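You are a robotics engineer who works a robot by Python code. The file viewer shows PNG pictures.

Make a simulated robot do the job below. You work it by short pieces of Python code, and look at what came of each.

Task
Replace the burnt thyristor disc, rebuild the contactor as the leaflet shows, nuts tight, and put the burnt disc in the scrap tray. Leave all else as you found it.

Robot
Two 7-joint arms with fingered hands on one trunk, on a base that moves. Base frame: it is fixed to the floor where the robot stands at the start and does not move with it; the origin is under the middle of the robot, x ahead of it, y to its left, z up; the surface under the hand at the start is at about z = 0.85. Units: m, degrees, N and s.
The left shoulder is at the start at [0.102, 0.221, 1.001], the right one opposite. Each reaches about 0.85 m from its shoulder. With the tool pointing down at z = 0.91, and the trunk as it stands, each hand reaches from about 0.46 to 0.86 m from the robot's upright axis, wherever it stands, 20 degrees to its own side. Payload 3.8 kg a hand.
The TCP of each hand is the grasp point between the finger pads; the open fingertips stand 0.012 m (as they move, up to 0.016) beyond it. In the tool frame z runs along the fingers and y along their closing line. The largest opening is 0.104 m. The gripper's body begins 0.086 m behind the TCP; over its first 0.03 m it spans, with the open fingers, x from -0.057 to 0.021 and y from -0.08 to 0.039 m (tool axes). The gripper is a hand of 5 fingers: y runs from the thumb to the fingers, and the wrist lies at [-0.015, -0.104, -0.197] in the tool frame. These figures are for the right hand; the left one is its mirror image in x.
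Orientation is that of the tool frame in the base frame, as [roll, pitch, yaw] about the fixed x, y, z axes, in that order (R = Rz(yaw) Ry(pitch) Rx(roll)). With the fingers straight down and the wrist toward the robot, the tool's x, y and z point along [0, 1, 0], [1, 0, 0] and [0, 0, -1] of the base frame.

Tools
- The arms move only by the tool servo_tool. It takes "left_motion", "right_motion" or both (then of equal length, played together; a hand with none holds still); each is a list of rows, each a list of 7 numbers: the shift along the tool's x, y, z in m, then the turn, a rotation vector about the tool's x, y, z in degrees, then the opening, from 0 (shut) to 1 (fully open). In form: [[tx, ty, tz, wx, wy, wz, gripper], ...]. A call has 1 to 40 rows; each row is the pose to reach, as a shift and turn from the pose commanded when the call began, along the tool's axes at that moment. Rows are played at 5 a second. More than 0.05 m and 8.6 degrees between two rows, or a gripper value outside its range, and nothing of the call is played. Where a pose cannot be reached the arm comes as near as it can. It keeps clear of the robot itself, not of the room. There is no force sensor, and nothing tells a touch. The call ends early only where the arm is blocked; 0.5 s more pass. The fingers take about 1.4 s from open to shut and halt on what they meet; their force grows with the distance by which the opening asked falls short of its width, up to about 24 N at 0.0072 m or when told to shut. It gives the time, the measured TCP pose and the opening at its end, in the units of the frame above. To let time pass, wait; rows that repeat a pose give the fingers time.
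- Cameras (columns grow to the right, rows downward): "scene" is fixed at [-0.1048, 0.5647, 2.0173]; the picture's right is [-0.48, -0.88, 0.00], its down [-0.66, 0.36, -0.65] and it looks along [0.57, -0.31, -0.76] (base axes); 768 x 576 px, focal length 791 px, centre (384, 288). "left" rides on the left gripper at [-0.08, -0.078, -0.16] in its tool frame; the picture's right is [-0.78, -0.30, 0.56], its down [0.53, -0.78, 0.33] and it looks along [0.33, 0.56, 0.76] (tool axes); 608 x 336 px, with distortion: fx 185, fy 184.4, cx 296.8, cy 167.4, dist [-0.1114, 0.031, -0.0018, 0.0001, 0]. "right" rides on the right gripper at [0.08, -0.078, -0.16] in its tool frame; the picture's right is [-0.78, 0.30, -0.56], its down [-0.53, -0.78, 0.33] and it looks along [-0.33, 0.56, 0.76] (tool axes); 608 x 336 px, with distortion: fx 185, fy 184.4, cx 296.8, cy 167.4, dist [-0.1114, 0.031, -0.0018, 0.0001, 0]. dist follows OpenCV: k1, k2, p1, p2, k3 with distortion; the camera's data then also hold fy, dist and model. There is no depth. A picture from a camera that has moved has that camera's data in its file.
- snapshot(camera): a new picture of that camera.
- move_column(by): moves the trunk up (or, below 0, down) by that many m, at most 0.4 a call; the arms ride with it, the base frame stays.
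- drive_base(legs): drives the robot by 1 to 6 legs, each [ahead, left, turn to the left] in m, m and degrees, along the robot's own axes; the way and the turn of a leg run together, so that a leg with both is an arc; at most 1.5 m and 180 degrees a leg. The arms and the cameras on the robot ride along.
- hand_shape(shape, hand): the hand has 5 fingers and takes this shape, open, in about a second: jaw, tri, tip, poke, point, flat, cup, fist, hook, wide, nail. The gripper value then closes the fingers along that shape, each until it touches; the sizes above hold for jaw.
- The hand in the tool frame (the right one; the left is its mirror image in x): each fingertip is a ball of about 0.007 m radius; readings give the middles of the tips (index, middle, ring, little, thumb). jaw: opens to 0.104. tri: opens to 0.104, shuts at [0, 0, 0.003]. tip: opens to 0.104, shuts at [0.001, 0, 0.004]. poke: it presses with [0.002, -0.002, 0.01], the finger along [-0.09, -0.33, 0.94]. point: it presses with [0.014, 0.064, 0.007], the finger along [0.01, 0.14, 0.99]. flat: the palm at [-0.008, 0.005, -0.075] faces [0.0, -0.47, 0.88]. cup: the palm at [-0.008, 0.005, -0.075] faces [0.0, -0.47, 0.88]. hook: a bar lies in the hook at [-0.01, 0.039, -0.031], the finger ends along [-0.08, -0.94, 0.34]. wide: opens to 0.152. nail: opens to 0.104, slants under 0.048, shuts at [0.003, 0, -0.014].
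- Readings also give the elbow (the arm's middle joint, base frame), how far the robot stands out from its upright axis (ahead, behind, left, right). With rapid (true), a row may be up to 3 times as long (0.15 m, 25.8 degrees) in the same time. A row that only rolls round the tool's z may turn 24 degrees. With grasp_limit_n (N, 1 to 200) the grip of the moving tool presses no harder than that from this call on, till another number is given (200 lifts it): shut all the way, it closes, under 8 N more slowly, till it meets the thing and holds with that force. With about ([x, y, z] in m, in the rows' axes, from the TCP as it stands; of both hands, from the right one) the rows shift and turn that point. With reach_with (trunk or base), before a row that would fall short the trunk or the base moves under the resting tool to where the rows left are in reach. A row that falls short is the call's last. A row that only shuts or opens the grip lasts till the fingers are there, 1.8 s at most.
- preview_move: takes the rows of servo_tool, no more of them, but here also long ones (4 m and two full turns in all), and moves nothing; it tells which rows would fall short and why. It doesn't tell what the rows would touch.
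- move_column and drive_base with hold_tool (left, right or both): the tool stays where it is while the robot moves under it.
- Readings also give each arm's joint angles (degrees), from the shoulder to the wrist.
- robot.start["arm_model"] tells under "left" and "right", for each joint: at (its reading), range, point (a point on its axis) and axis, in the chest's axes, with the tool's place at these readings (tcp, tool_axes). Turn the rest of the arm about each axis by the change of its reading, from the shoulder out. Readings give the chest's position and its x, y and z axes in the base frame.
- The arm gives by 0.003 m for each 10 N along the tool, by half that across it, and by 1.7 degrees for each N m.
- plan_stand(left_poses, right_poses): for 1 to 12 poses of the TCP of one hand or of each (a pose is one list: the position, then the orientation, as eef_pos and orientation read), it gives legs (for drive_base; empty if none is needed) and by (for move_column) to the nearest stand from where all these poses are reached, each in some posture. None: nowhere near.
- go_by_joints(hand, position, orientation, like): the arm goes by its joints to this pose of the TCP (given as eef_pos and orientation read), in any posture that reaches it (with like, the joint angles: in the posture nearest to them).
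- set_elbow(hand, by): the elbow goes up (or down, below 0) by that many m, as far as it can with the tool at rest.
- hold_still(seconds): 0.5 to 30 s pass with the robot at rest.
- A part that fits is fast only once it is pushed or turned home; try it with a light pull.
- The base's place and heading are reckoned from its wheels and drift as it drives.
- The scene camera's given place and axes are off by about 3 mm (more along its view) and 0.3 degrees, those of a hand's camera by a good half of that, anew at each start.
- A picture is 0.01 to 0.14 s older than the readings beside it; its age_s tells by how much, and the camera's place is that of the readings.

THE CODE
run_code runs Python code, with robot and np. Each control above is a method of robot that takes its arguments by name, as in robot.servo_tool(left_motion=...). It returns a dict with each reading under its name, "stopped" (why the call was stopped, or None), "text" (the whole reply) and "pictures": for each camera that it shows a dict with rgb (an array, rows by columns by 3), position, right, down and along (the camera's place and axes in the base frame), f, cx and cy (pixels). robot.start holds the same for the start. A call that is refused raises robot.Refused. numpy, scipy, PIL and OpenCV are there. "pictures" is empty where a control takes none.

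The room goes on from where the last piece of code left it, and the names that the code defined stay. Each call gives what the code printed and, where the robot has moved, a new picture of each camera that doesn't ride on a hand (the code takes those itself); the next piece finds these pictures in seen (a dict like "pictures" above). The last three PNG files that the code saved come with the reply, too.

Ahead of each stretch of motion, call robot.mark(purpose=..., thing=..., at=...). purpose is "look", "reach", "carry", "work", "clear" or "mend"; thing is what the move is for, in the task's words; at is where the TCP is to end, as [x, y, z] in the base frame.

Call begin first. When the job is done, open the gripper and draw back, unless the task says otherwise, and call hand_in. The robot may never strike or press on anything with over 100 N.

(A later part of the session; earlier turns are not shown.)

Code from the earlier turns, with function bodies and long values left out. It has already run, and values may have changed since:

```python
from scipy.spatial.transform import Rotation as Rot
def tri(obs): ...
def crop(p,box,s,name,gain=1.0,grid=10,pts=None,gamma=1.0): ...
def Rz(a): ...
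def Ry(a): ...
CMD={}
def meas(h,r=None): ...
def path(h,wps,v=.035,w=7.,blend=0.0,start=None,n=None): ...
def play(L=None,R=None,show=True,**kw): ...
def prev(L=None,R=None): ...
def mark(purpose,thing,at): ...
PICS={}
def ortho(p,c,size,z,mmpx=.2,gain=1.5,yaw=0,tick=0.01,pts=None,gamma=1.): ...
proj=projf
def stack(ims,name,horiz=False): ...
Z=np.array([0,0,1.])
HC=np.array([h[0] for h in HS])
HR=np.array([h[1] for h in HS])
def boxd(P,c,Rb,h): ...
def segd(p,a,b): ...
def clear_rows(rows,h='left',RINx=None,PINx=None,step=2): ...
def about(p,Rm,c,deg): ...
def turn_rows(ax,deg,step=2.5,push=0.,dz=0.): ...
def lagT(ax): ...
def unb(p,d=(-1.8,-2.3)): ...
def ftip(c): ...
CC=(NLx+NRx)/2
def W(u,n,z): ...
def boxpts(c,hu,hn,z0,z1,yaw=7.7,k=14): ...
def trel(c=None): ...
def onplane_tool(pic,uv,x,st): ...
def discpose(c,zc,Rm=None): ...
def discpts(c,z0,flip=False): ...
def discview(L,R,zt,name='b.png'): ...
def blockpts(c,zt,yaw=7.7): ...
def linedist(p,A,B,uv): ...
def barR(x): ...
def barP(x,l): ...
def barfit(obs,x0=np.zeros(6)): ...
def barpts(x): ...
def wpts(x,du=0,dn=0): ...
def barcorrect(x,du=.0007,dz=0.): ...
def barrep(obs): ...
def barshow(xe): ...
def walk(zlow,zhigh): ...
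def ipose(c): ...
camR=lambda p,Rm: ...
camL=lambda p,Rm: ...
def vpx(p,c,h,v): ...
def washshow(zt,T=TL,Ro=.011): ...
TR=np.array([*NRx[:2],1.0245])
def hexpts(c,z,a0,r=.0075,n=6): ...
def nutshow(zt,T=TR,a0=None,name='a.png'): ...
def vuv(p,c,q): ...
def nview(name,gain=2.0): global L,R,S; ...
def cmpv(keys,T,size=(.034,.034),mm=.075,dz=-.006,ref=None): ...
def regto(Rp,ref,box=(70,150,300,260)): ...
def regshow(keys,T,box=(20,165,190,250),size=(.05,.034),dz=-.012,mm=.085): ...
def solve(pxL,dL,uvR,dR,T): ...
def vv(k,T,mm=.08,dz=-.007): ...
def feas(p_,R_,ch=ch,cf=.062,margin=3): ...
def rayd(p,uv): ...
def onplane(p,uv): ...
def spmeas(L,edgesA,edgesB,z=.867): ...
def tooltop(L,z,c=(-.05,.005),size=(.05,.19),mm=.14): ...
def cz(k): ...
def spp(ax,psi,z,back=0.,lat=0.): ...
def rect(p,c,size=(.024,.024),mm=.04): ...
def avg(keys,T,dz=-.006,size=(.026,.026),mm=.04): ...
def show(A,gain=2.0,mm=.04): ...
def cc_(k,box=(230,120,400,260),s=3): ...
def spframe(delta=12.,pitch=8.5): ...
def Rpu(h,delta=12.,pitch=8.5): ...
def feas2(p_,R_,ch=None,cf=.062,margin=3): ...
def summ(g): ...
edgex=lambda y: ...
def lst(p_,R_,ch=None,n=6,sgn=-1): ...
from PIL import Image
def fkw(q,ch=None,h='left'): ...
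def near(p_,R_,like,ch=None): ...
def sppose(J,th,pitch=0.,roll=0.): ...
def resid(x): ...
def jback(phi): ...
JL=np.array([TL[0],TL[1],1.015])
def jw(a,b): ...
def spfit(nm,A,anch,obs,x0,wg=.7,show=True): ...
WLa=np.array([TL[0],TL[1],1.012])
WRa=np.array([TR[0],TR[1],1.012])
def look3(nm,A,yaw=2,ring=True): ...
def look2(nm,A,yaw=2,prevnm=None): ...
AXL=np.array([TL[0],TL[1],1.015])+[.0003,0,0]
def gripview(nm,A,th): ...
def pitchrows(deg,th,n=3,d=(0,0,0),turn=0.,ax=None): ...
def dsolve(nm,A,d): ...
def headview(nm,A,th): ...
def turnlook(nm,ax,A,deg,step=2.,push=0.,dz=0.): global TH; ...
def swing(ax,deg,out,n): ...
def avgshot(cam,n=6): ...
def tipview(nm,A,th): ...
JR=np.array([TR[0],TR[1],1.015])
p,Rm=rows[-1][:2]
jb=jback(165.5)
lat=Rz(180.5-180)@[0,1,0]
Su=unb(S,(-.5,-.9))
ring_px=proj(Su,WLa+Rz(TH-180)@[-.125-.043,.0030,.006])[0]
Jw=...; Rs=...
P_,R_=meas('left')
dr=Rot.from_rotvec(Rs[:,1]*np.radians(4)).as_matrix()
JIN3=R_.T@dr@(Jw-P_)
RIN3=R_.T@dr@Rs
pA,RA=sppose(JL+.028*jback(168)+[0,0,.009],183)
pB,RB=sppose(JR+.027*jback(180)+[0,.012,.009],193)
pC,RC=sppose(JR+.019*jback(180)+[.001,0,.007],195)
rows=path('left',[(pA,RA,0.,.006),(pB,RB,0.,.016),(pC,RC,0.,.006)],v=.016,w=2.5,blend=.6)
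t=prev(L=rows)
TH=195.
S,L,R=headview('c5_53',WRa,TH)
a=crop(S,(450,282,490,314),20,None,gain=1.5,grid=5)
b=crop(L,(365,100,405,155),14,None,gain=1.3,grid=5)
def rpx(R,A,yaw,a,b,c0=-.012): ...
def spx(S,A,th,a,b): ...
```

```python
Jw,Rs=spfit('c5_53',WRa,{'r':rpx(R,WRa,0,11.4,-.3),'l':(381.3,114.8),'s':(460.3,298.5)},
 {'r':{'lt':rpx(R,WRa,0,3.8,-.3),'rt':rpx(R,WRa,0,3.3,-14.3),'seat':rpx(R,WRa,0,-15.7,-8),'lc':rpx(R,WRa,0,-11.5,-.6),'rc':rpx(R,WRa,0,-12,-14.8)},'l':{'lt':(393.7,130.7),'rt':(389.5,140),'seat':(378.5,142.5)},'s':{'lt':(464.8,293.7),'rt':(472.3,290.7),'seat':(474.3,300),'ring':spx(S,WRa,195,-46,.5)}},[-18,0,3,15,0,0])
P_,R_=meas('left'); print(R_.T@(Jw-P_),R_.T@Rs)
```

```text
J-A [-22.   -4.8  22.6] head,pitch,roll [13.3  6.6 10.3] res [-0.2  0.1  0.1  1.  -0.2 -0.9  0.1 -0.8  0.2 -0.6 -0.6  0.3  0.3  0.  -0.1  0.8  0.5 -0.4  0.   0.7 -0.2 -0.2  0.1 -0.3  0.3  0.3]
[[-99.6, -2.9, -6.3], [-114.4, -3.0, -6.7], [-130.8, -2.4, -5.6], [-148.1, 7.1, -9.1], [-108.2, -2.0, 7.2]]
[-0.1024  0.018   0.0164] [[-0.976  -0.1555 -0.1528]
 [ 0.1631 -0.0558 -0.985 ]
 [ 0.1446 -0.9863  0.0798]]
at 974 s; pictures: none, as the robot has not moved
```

```python
JIN3=R_.T@(Jw-P_); RIN3=R_.T@Rs; bias=P_-CMD['left'][0]
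TH=194.5
pC,RC=sppose(JR+.0175*jback(177)+[0,0,.003]-bias*.7,TH)
rows=path('left',[(pC,RC,0.)],v=.004,w=1.8)
t=prev(L=rows); print(len(rows),t[:100]); assert t.startswith('every'),t
mark('reach','right nut',pC)
play(L=rows)
S,L,R=headview('c5_54',WRa,TH)
```

```text
8 every row is in reach
left fingertips at the last pose, as now bent (base frame): [[0.455, 0.024, 1.
left t=976.2 p=[0.45   0.0273 1.0196] o=[ -85.5    9.  -156.5] w=0.0006 q=[-8, 30, -22, 120, 44, -44, 146] | err mm [-0.3  1.   0.4] deg [ 0.2 -0.1 -0. ]
[[-0.0037, 0.0081, 0.0043], [0.0104, 0.0065, 0.003], [0.0265, 0.0023, -0.0006], [0.0428, 0.0041, -0.0136], [0.0012, -0.0057, 0.0017]]
[[-115.9, 3.2, 0.5], [-130.1, 2.4, -0.2], [-147.0, 3.7, 1.1], [-164.5, 13.9, -4.2], [-123.3, 5.7, 13.2]]
at 976 s; pictures: scene, a.png, b.png
```

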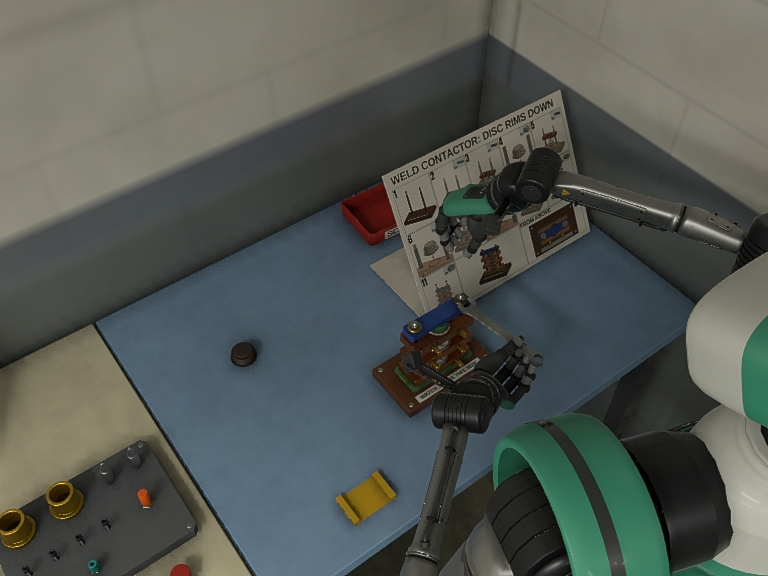

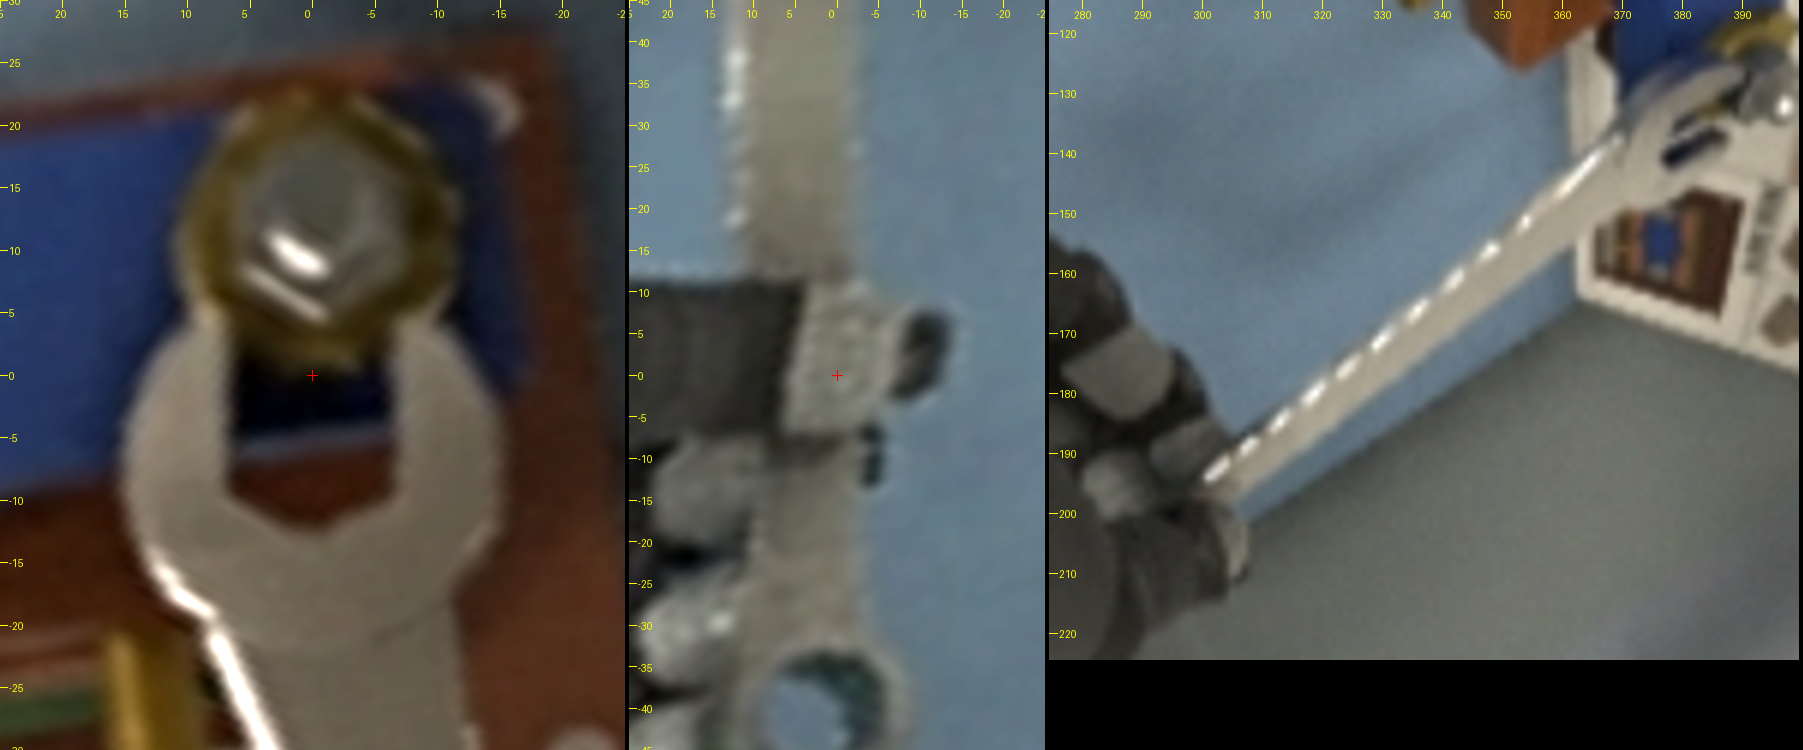

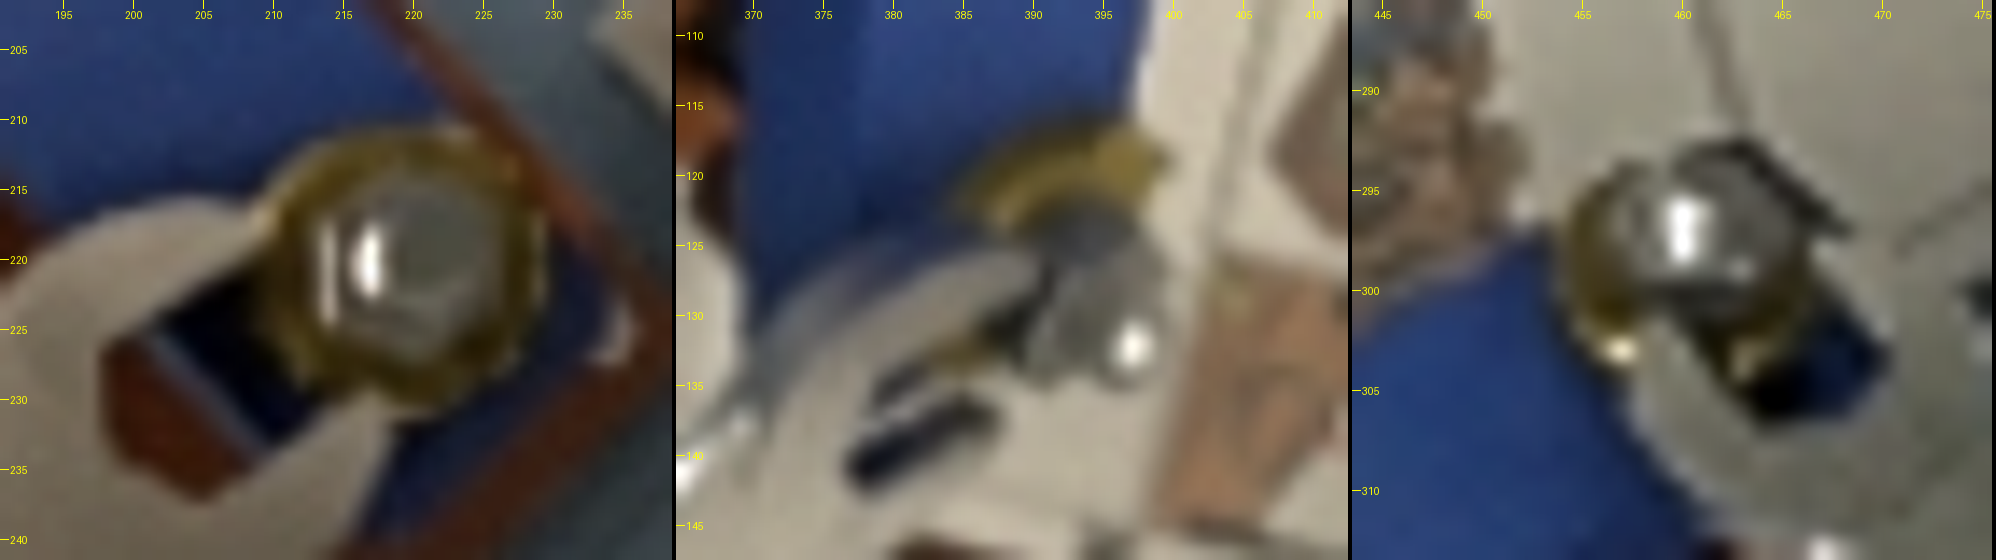

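```python
yw=TH-195
Jw,Rs=spfit('c5_54',WRa,{'r':rpx(R,WRa,yw,11.4,-.3),'l':(391.4,128.8),'s':(460.3,298.5)},
 {'r':{'lt':rpx(R,WRa,yw,4.8,7),'rt':rpx(R,WRa,yw,4.5,-6.8),'seat':rpx(R,WRa,yw,-12.8,0),'lc':rpx(R,WRa,yw,-9,6.8),'rc':rpx(R,WRa,yw,-9.5,-6.8)},'l':{'lt':(391,126.3),'rt':(388,137.3),'seat':(376,140)},'s':{'lt':(458.5,301),'rt':(466.3,297.8),'seat':(468.3,306.3),'ring':spx(S,WRa,TH,-40.5,1.3)}},[-18,0,3,15,0,0])
P_,R_=meas('left'); print(R_.T@(Jw-P_))
```

```text
J-A [-16.6   0.9   0.7] head,pitch,roll [13.8 -2.6 -5.1] res [-0.3 -0.2  0.1 -0.4  0.6 -1.2  0.5 -1.   0.9 -1.4 -1.6  2.1 -0.6  1.1 -0.2  1.2  0.3  1.2 -0.2  0.8 -0.6  0.9 -0.9 -1.1  0.9 -0.2]
[[-99.9, -2.6, -4.9], [-114.0, -3.4, -6.4], [-131.0, -2.4, -5.7], [-148.3, 8.1, -10.9], [-107.9, -1.2, 7.5]]
[-0.1016  0.0244  0.0169]
at 976 s; pictures: none, as the robot has not moved
```

```python
p,Rm=CMD['left']; jd=-jback(TH-15); lat=np.cross(Z,jd); la=Rz(TH-180)@[0,1,0]; hx=-jback(TH)
rows=[]
for a,d in ((.6,0),(1,.0005),(1,.0018),(1,.003)):
    Q=Rot.from_rotvec(la*np.radians(-1.2*a)).as_matrix()@Rot.from_rotvec(hx*np.radians(3*a)).as_matrix(); rows.append((p+jd*d-lat*.0007*a,Q@Rm,0.))
play(L=rows)
S,L,R=headview('c5_55',WRa,TH)
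```

```text
left t=977.3 p=[0.4521 0.0245 1.0184] o=[ -88.    10.3 -157. ] w=0.0006 q=[-7, 29, -23, 121, 40, -47, 148] | err mm [-1.2 -1.1 -0.8] deg [-0.2  0.1 -0.1]
[[-0.0035, 0.0086, 0.0038], [0.0104, 0.0065, 0.003], [0.0265, 0.0023, -0.0006], [0.0422, 0.0037, -0.0132], [0.0012, -0.0057, 0.0017]]
[[-114.6, 0.7, -1.3], [-128.6, -0.5, -1.7], [-145.6, 0.8, -0.6], [-162.4, 10.9, -5.2], [-122.1, 2.2, 11.8]]
at 977 s; pictures: scene, a.png, b.png
```

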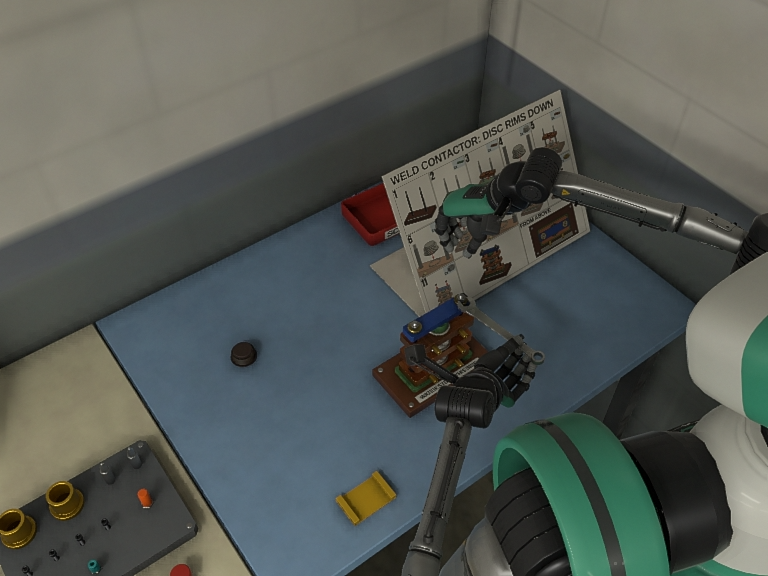

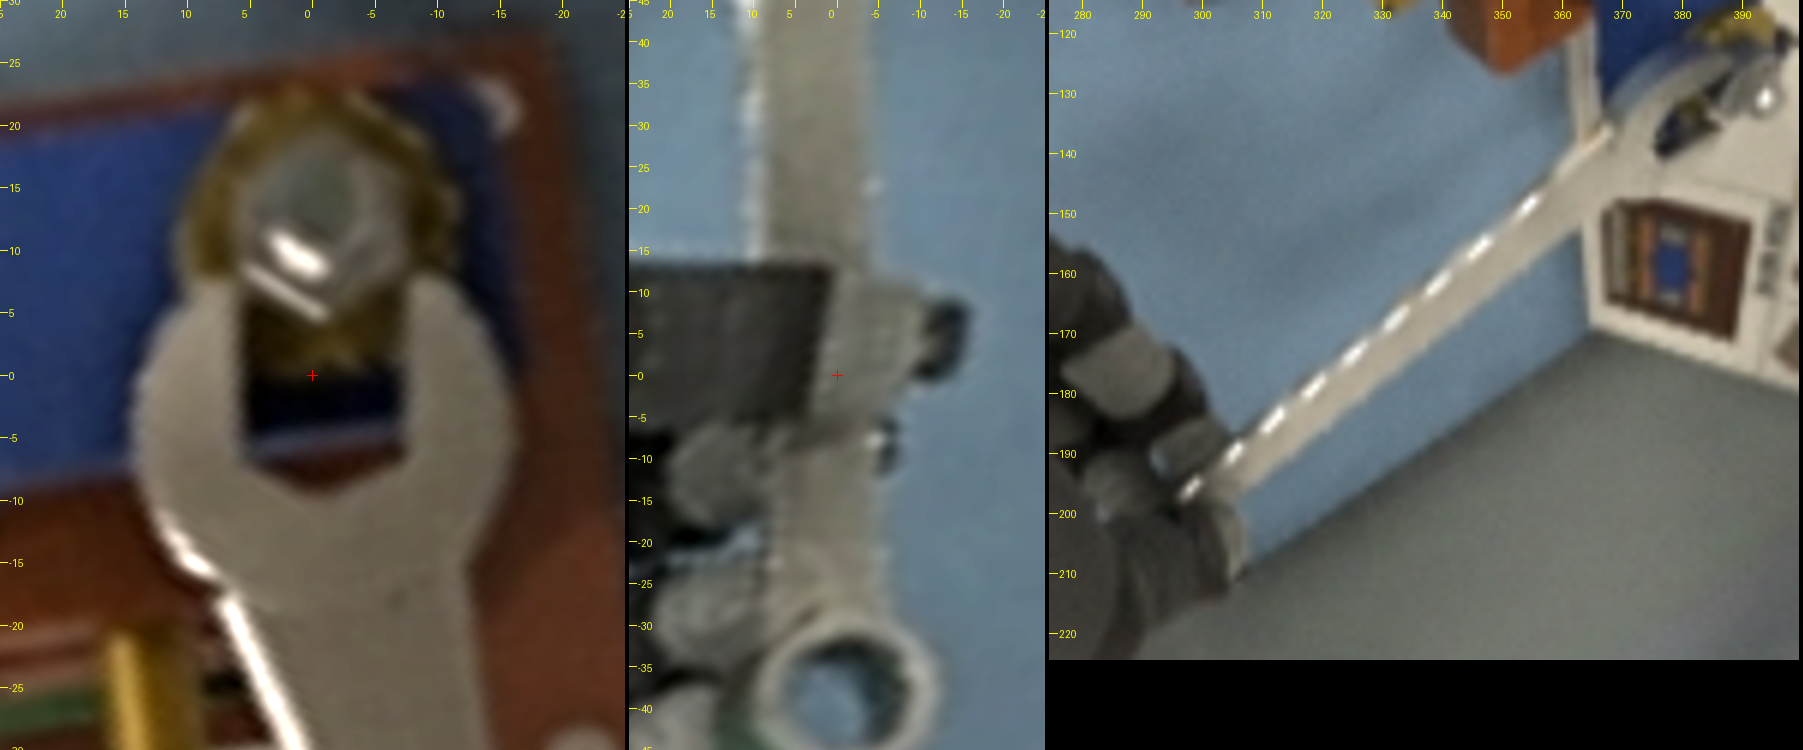

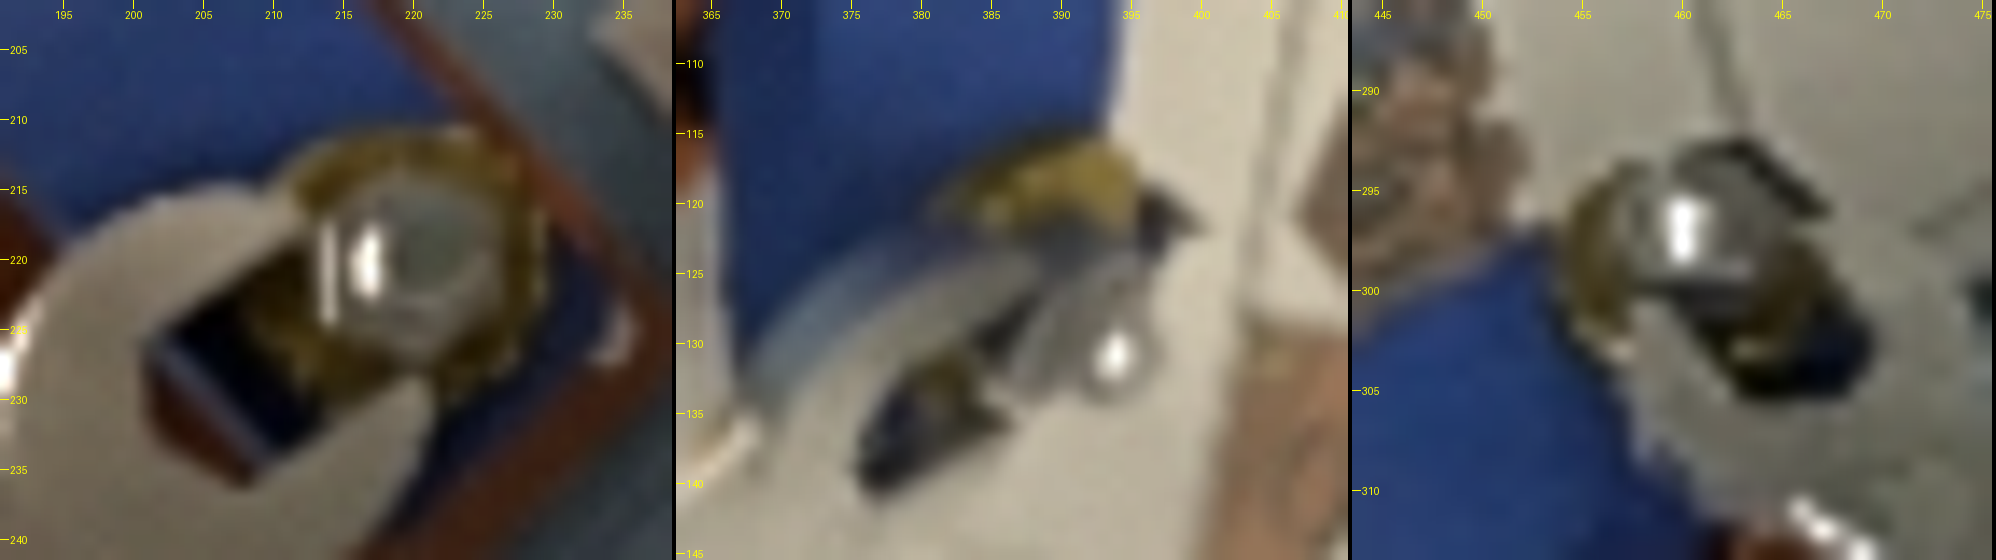

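```python
Ra=avgshot('right',8)
ims=[ortho(pp,WRa+Rz(yw)@[-.003,-.0007,0],(.034,.028),1.018,mmpx=.04,gain=g_,yaw=yw,tick=.002) for pp,g_ in ((PICS['c5_53','r'],2.6),(Ra,2.6))]
stack(ims,'a.png',True)
```

```text
at 977 s; pictures: a.png
```

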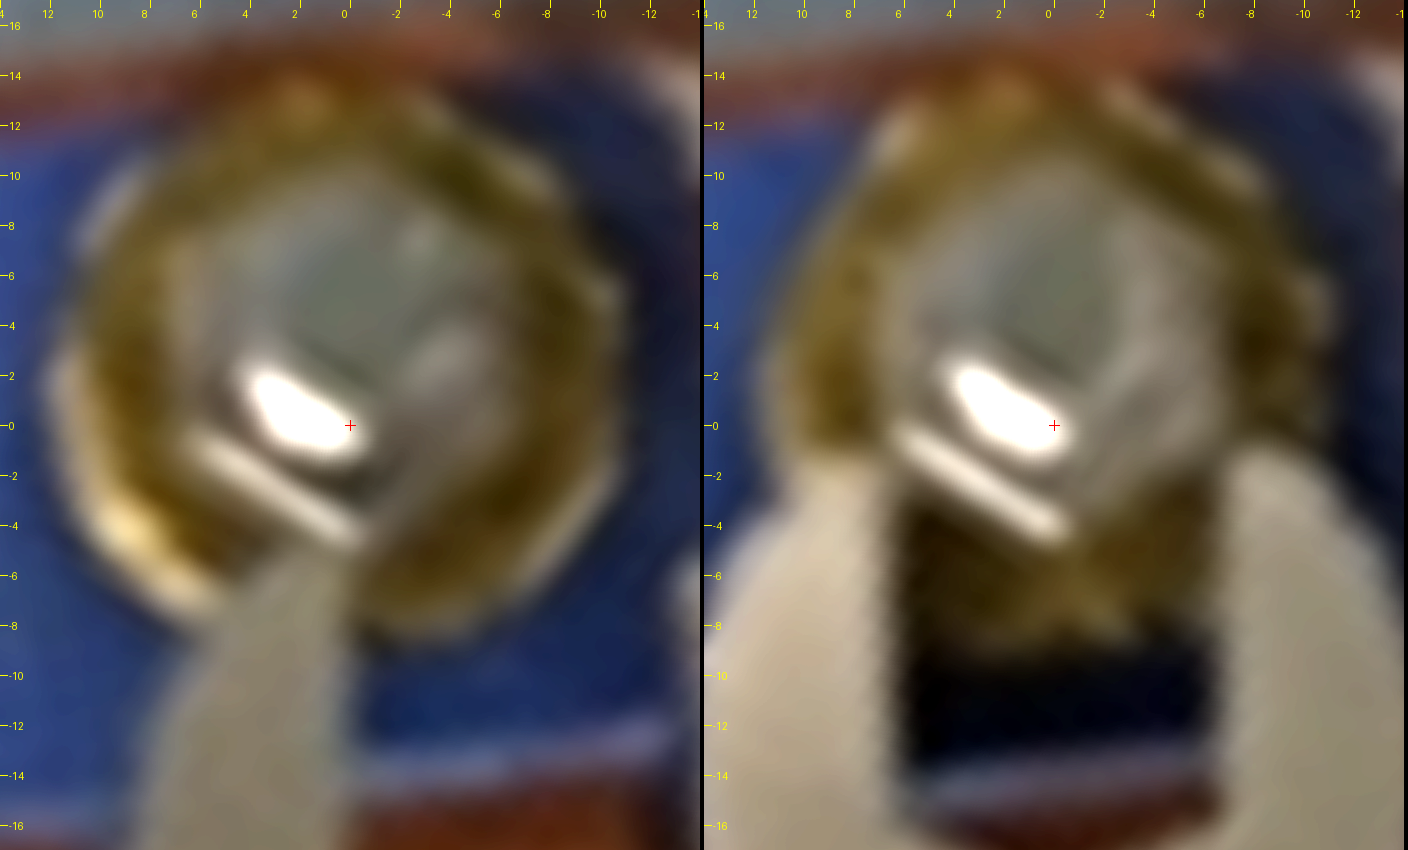

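```python
p,Rm=CMD['left']; jd=-jback(178.5); lat=np.cross(Z,jd); c_=JR-jd*.004
rows=[]
for a,d,l in ((0,.0003,.0005),(0,.0013,.0005),(-.5,.0024,.0004),(-1.2,.0035,.0003)):
    q_,RR=about(p+jd*d+lat*l,Rm,c_,a); rows.append((q_,RR,0.))
mark('work','right nut',p+jd*.014)
play(L=rows); TH=193.5
S,L,R=tipview('c5_56',WRa,TH)
```

```text
left t=978.6 p=[0.4552 0.0285 1.0191] o=[ -88.3   10.6 -158.2] w=0.0004 q=[-5, 31, -24, 120, 43, -47, 147] | err mm [-1.1  0.4 -0.1] deg [ 0.2 -0.1 -0.1]
[[-0.0035, 0.0086, 0.0038], [0.0104, 0.0065, 0.003], [0.0278, 0.0037, -0.002], [0.0422, 0.0037, -0.0132], [0.0012, -0.0057, 0.0017]]
at 979 s; pictures: scene, a.png
```

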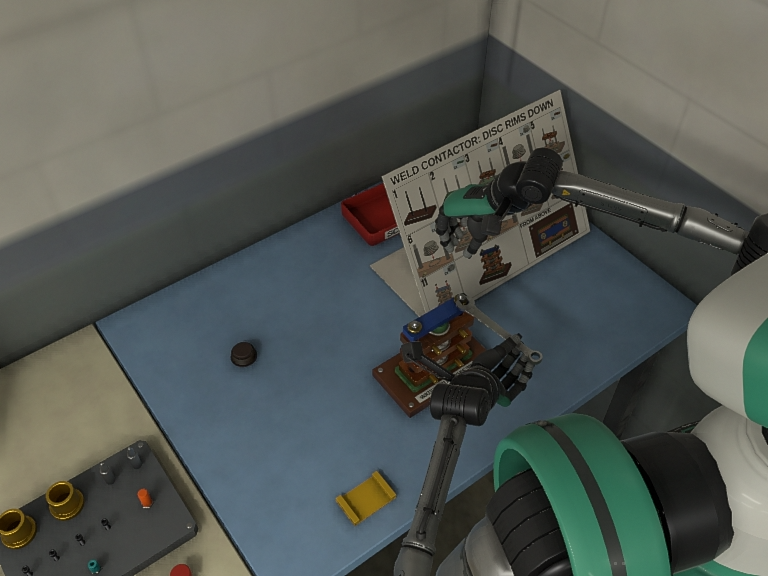

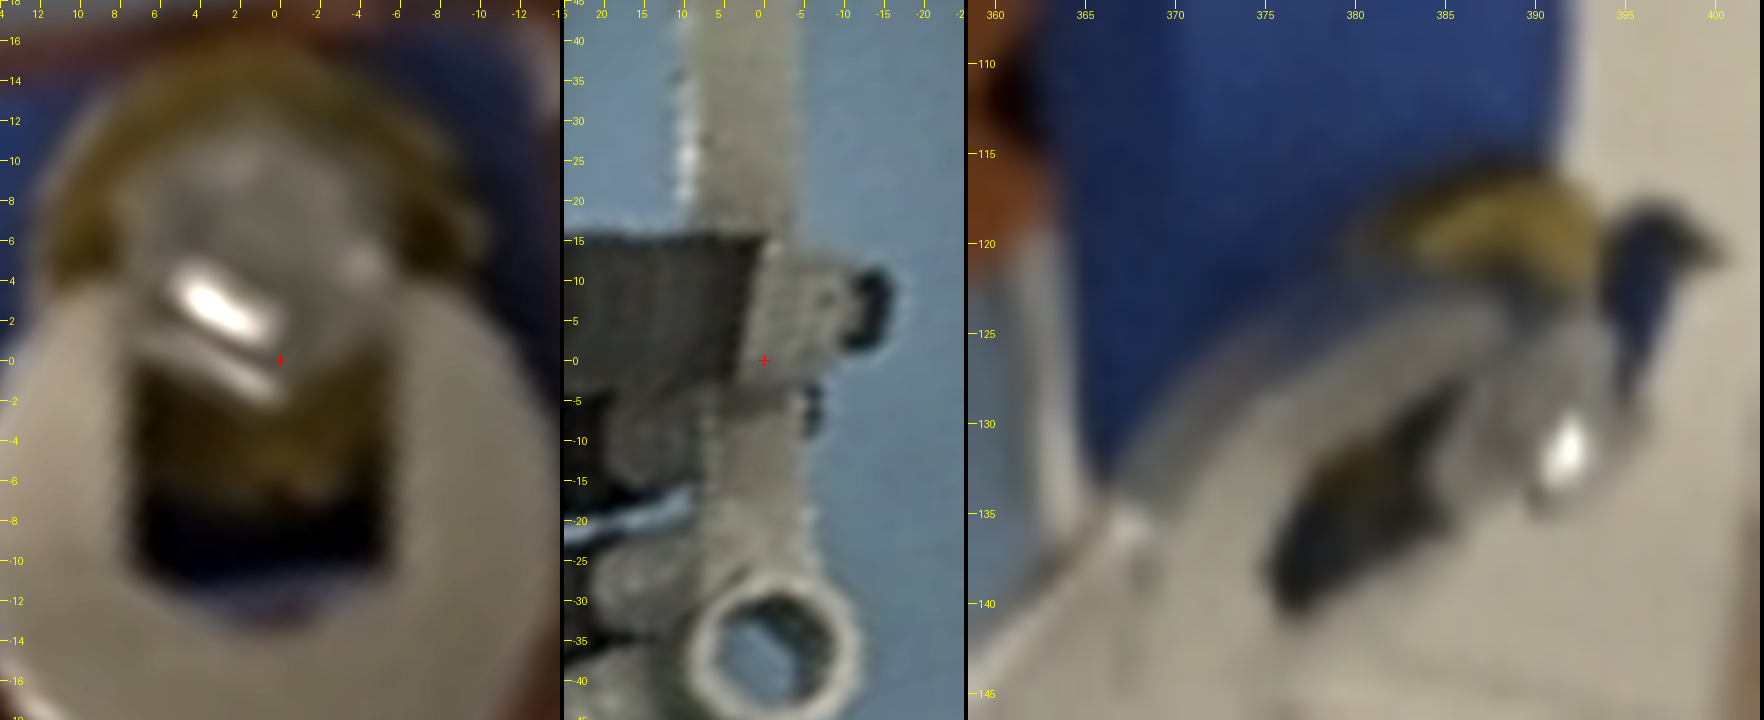

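```python
p,Rm=CMD['left']; jd=-jback(178); la=Rz(TH-180)@[0,1,0]
rows=[(p+jd*.0106*s_+[0,0,-.0035*s_],Rot.from_rotvec(la*np.radians(-1.0*s_)).as_matrix()@Rm,0.) for s_ in (.2,.47,.75,1.)]
t=prev(L=rows); assert t.startswith('every'),t
play(L=rows)
S,L,R=headview('c5_57',WRa,TH)
```

```text
left t=980.0 p=[0.4639 0.028  1.0156] o=[ -88.1   11.7 -158.3] w=0.0004 q=[-4, 31, -24, 118, 43, -46, 146] | err mm [-3.   0.3 -0.1] deg [ 0.2 -0.2 -0.2]
[[-0.0037, 0.0068, 0.0044], [0.0104, 0.0065, 0.003], [0.0278, 0.0037, -0.002], [0.0422, 0.0037, -0.0132], [0.0008, -0.006, 0.003]]
[[-102.3, -1.3, -2.2], [-116.2, -1.9, -4.8], [-134.3, 0.7, -5.7], [-149.8, 9.8, -9.0], [-109.5, -0.5, 9.4]]
at 980 s; pictures: scene, a.png, b.png
```

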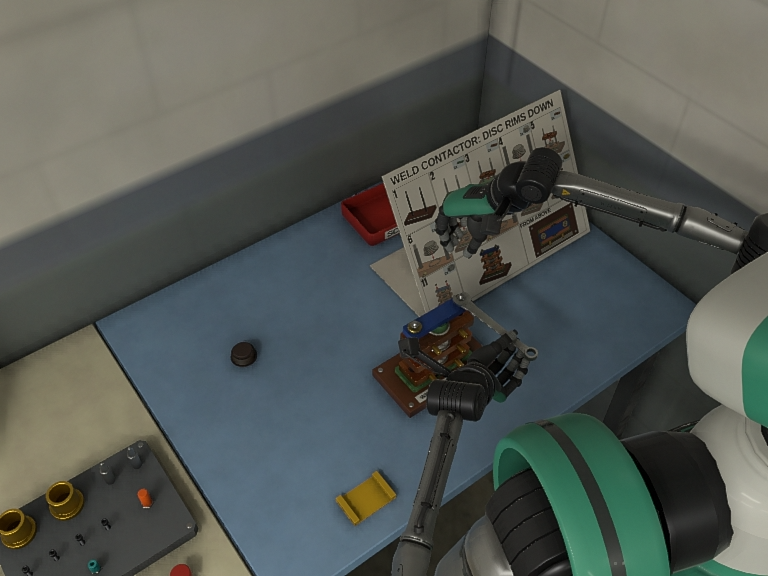

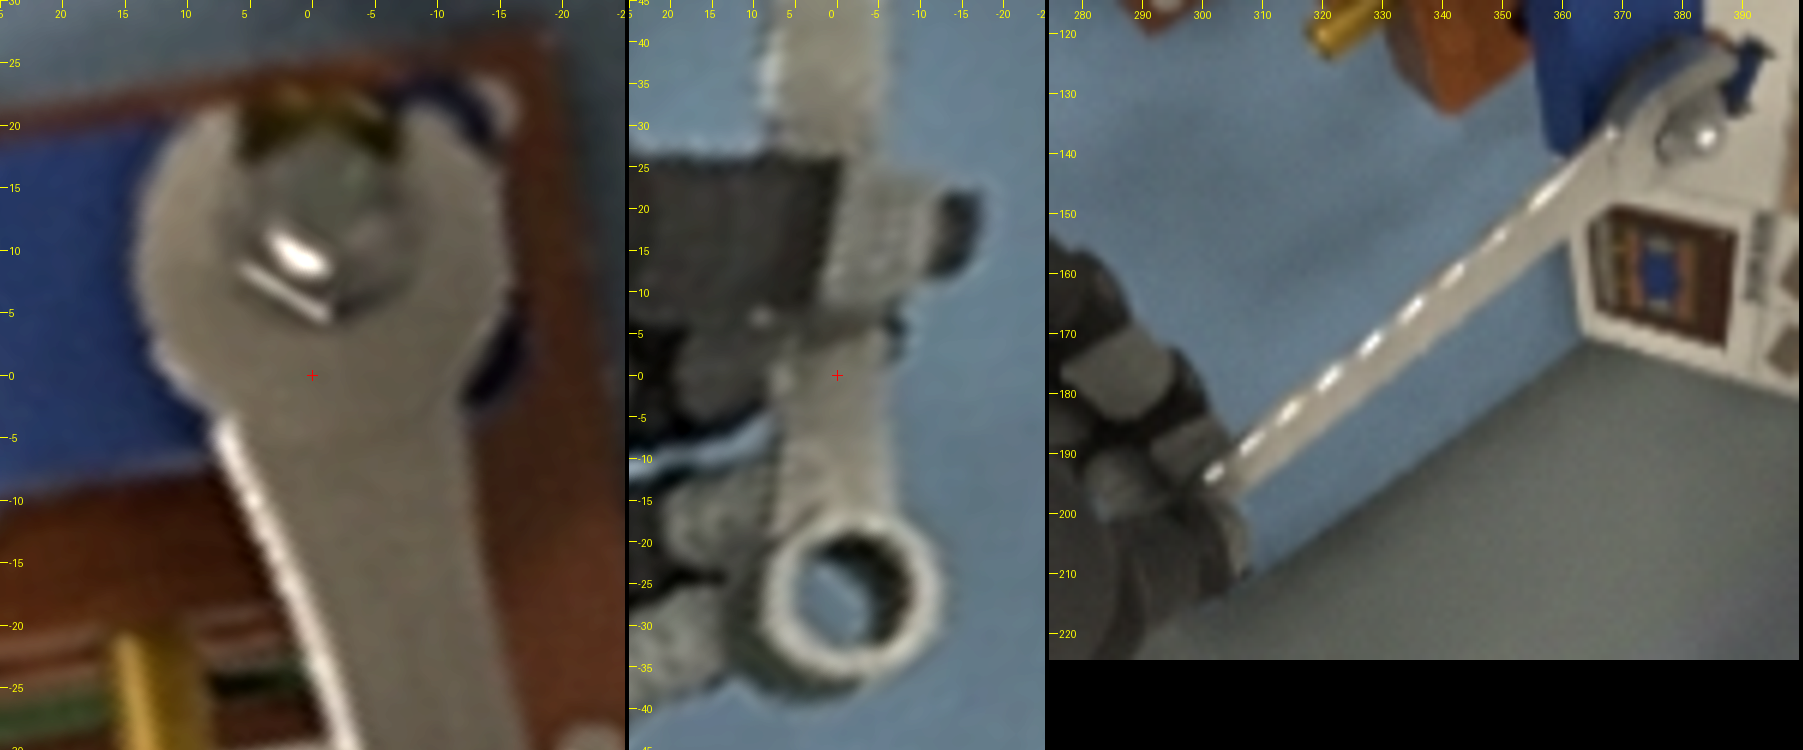

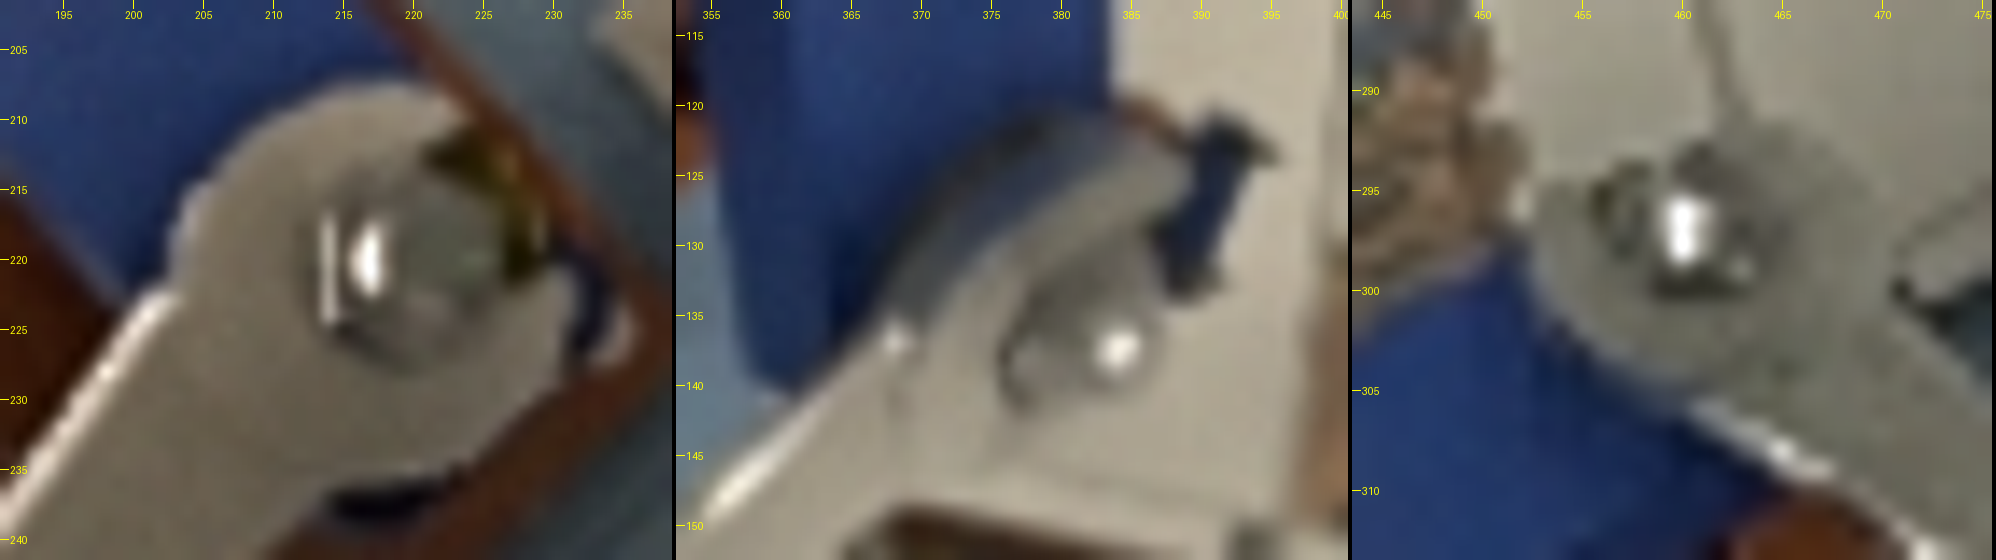

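```python
AXR=np.array([TR[0],TR[1],1.015])+[.0008,0,0]
S,L,R=turnlook('c5_58',AXR,WRa,-10,step=2.5,push=-.0005)
crop(R,(115,180,200,255),11,'b.png',gain=2.0,grid=5)
Image.fromarray(L['rgb']).resize((1216,672),Image.LANCZOS).save('l.png')
```

```text
left t=981.1 p=[0.463  0.0441 1.016 ] o=[ -88.3   11.6 -168. ] w=0.0004 q=[0, 39, -24, 114, 63, -46, 130] | err mm [-1.  -1.9  0.3] deg [ 0.3 -0.1  0.1]
TH 183.5 lag tang 1.8 rad 1.1 z 0.3
[[-0.0037, 0.0068, 0.0044], [0.0104, 0.0065, 0.003], [0.0279, 0.0031, -0.0002], [0.0422, 0.0037, -0.0132], [0.0004, -0.0063, 0.0032]]
[[-101.0, -3.9, -1.8], [-114.9, -4.5, -4.4], [-133.0, -3.9, -4.7], [-148.6, 6.9, -8.5], [-107.8, -3.3, 10.2]]
at 981 s; pictures: scene, a.png, b.png, l.png
```

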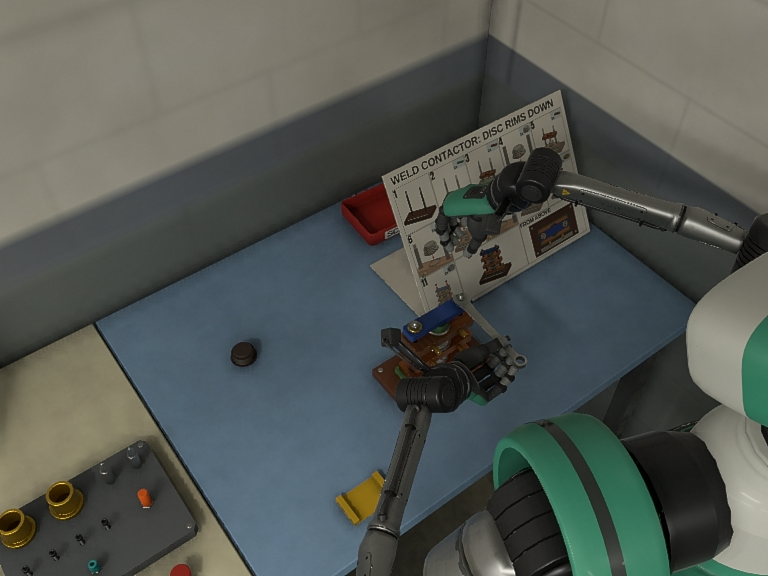

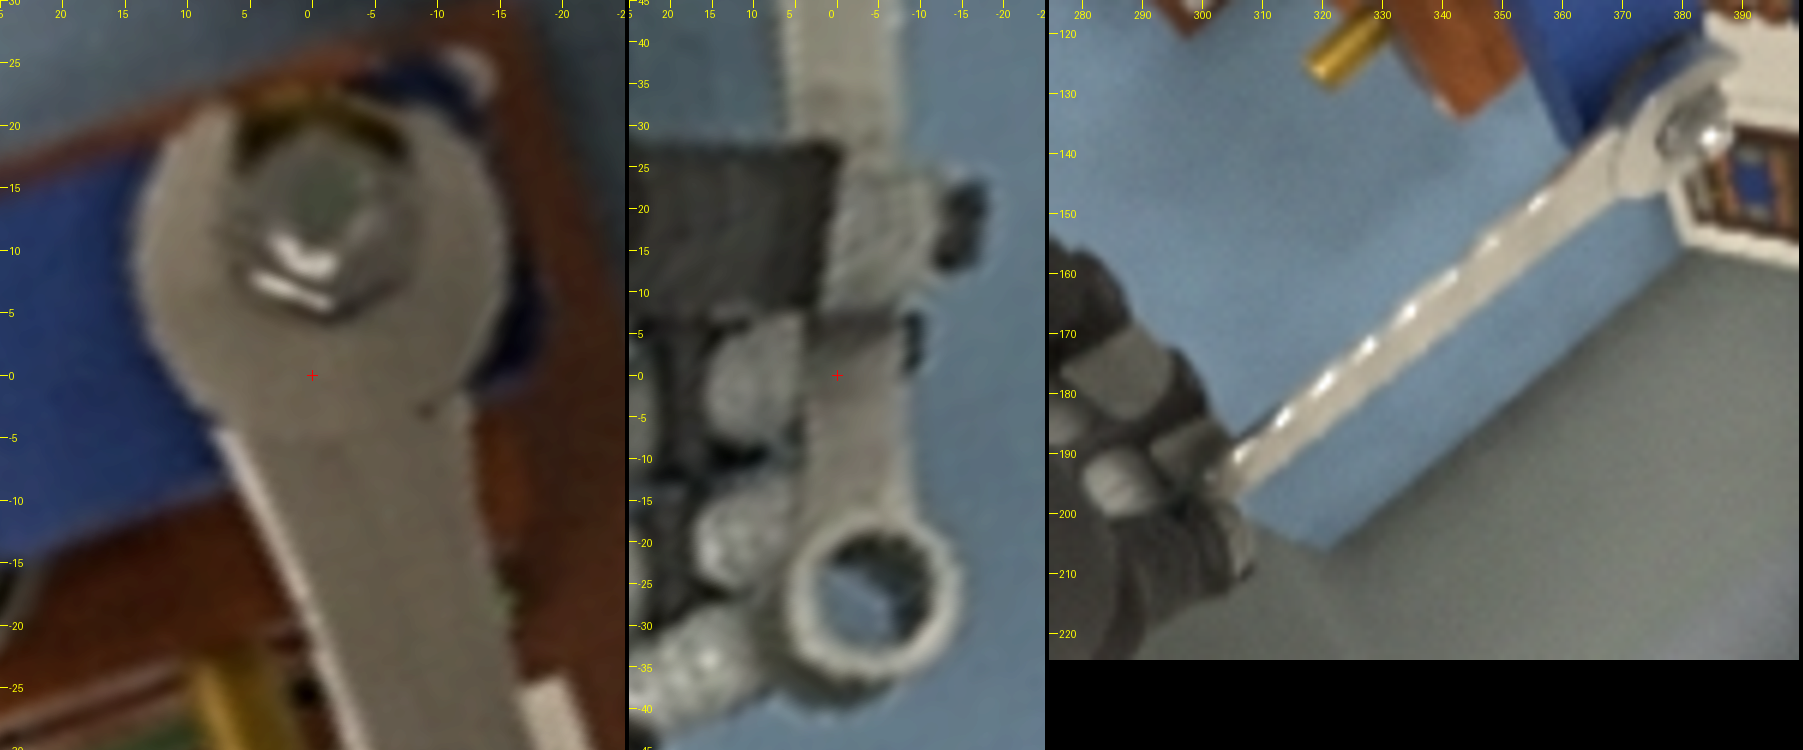

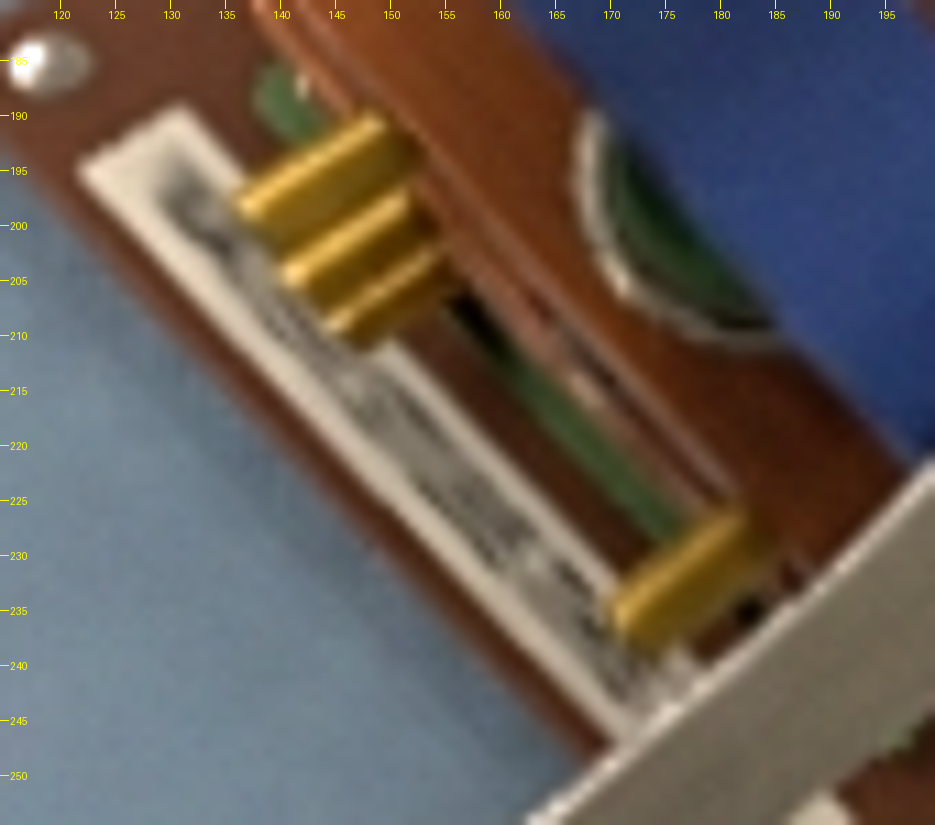

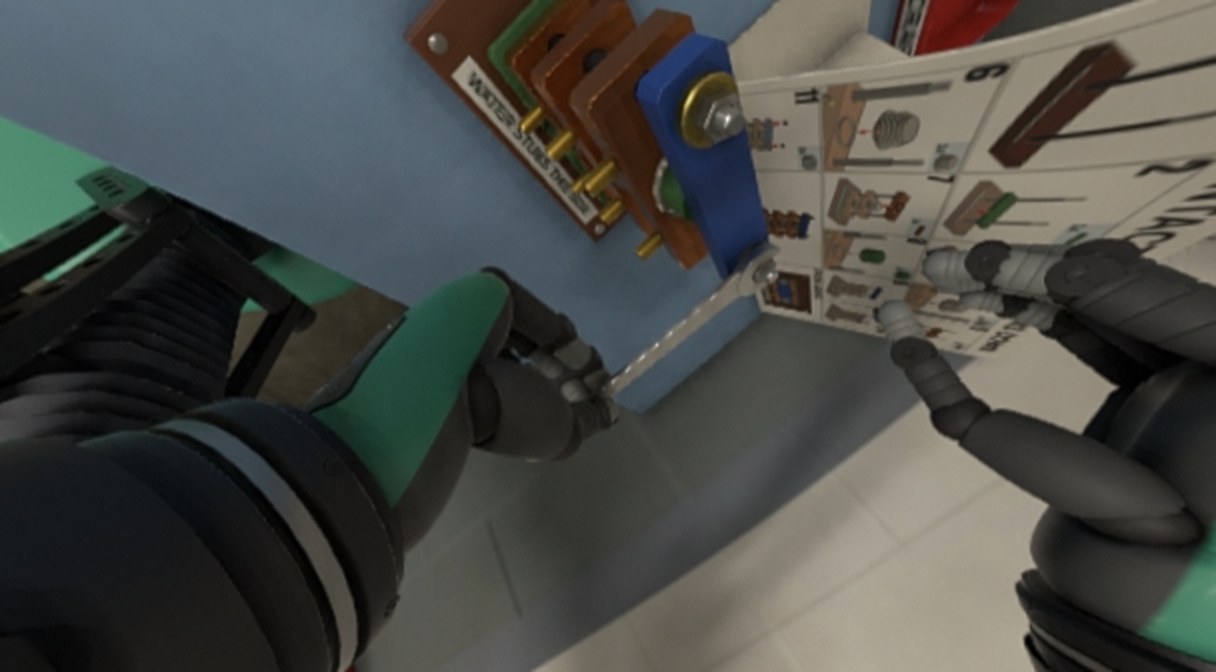

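```python
st=[]
for rp,lp,sp in (((137.8,200),(293,94),(438,351.7)),((171.7,237),(319.5,127),(464.5,335.7))):
    X,e=tri([(R,rp),(unb(L),lp),(unb(PICS['c5_8','s'],(-.5,-.9)),sp)]); print(X,e); st.append(X)
NN=np.array([.991,.134,0])
def clr(p,Rm):
    P=HC@Rm.T+p; d=[np.min([segd(x,s_,s_+NN*.03) for s_ in st])-.0045 for x in P]
    d2=boxd(P,np.array([CC[0],CC[1],.9175]),Rz(7.7),np.array([.027,.066,.0675])); d3=boxd(P,np.array([CC[0],CC[1],1.0]),Rz(7.7),np.array([.015,.064,.024]))
    dd=np.min([d,d2,d3],0)-HR; return int(dd.min()*1e3),int(dd.argmin())
p,Rm=CMD['left']
for a in range(0,-36,-5): print(TH+a,clr(*about(p,Rm,AXR,a)))
print(prev(L=turn_rows(AXR,-33,3))[:200])
```

```text
[0.5182 0.12   0.9732] [array([-0.15, -0.78]), array([ 0.68, -0.73]), array([0.87, 0.3 ])]
[0.526  0.0645 0.9723] [array([ 0.28, -0.99]), array([0.06, 0.13]), array([0.59, 0.21])]
183.5 (40, 14)
178.5 (35, 14)
173.5 (30, 13)
168.5 (23, 13)
163.5 (17, 13)
158.5 (11, 14)
153.5 (3, 14)
148.5 (0, 14)
every row is in reach
left fingertips at the last pose, as now bent (base frame): [[0.481, 0.098, 1.009], [0.467, 0.105, 1.008], [0.452, 0.114, 1.007], [0.443, 0.131, 1.003], [0.475, 0.102, 1.022]]
at 981 s; pictures: scene
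```

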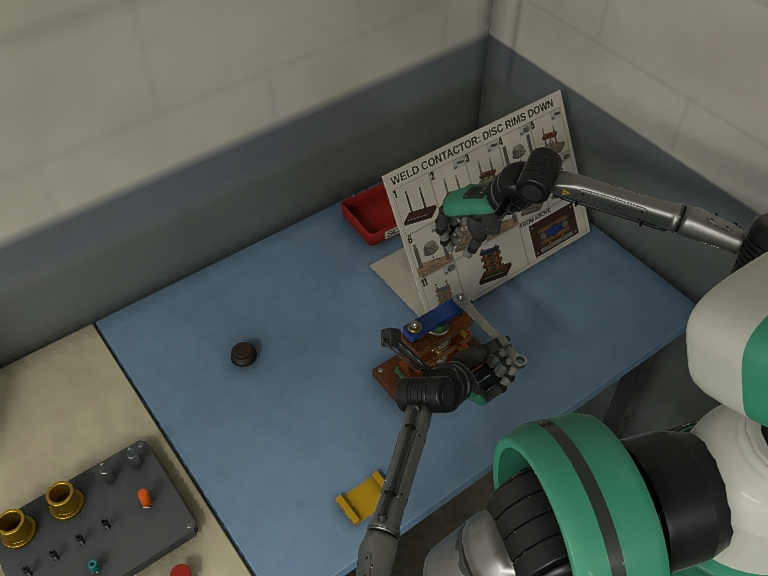

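```python
def lagv(ax):
    p,Rm=meas('left'); c,Rc=CMD['left']; rad=(c-ax)*[1,1,0]; rad/=np.linalg.norm(rad); return (p-c)@np.cross(Z,rad)*1e3
def pull(ax,thmin,step=5.,lim=4.5):
    global TH
    while TH>thmin+.1:
        d=min(step,TH-thmin); rows=turn_rows(ax,-d,2.5); t=prev(L=rows); assert t.startswith('every'),t
        mark('work','right nut',rows[-1][0]); play(L=rows,show=False); TH-=d; print(TH,lagT(ax))
        if lagv(ax)>lim: break
pull(AXR,168.5)
S,L,R=gripview('c5_59',WRa,TH)
```

```text
178.5 lag tang 0.8 rad 2.5 z -0.0
173.5 lag tang 1.7 rad 0.7 z 1.3
168.5 lag tang 1.0 rad 2.5 z -0.5
[[-0.0035, 0.009, 0.0034], [0.0104, 0.0065, 0.003], [0.0279, 0.0031, -0.0002], [0.0422, 0.0037, -0.0132], [0.0002, -0.0062, 0.0016]]
[[-102.2, -1.8, -4.8], [-116.3, -3.4, -5.2], [-134.4, -2.8, -5.5], [-150.0, 7.9, -9.4], [-109.2, -0.6, 9.3]]
at 983 s; pictures: scene, a.png
```

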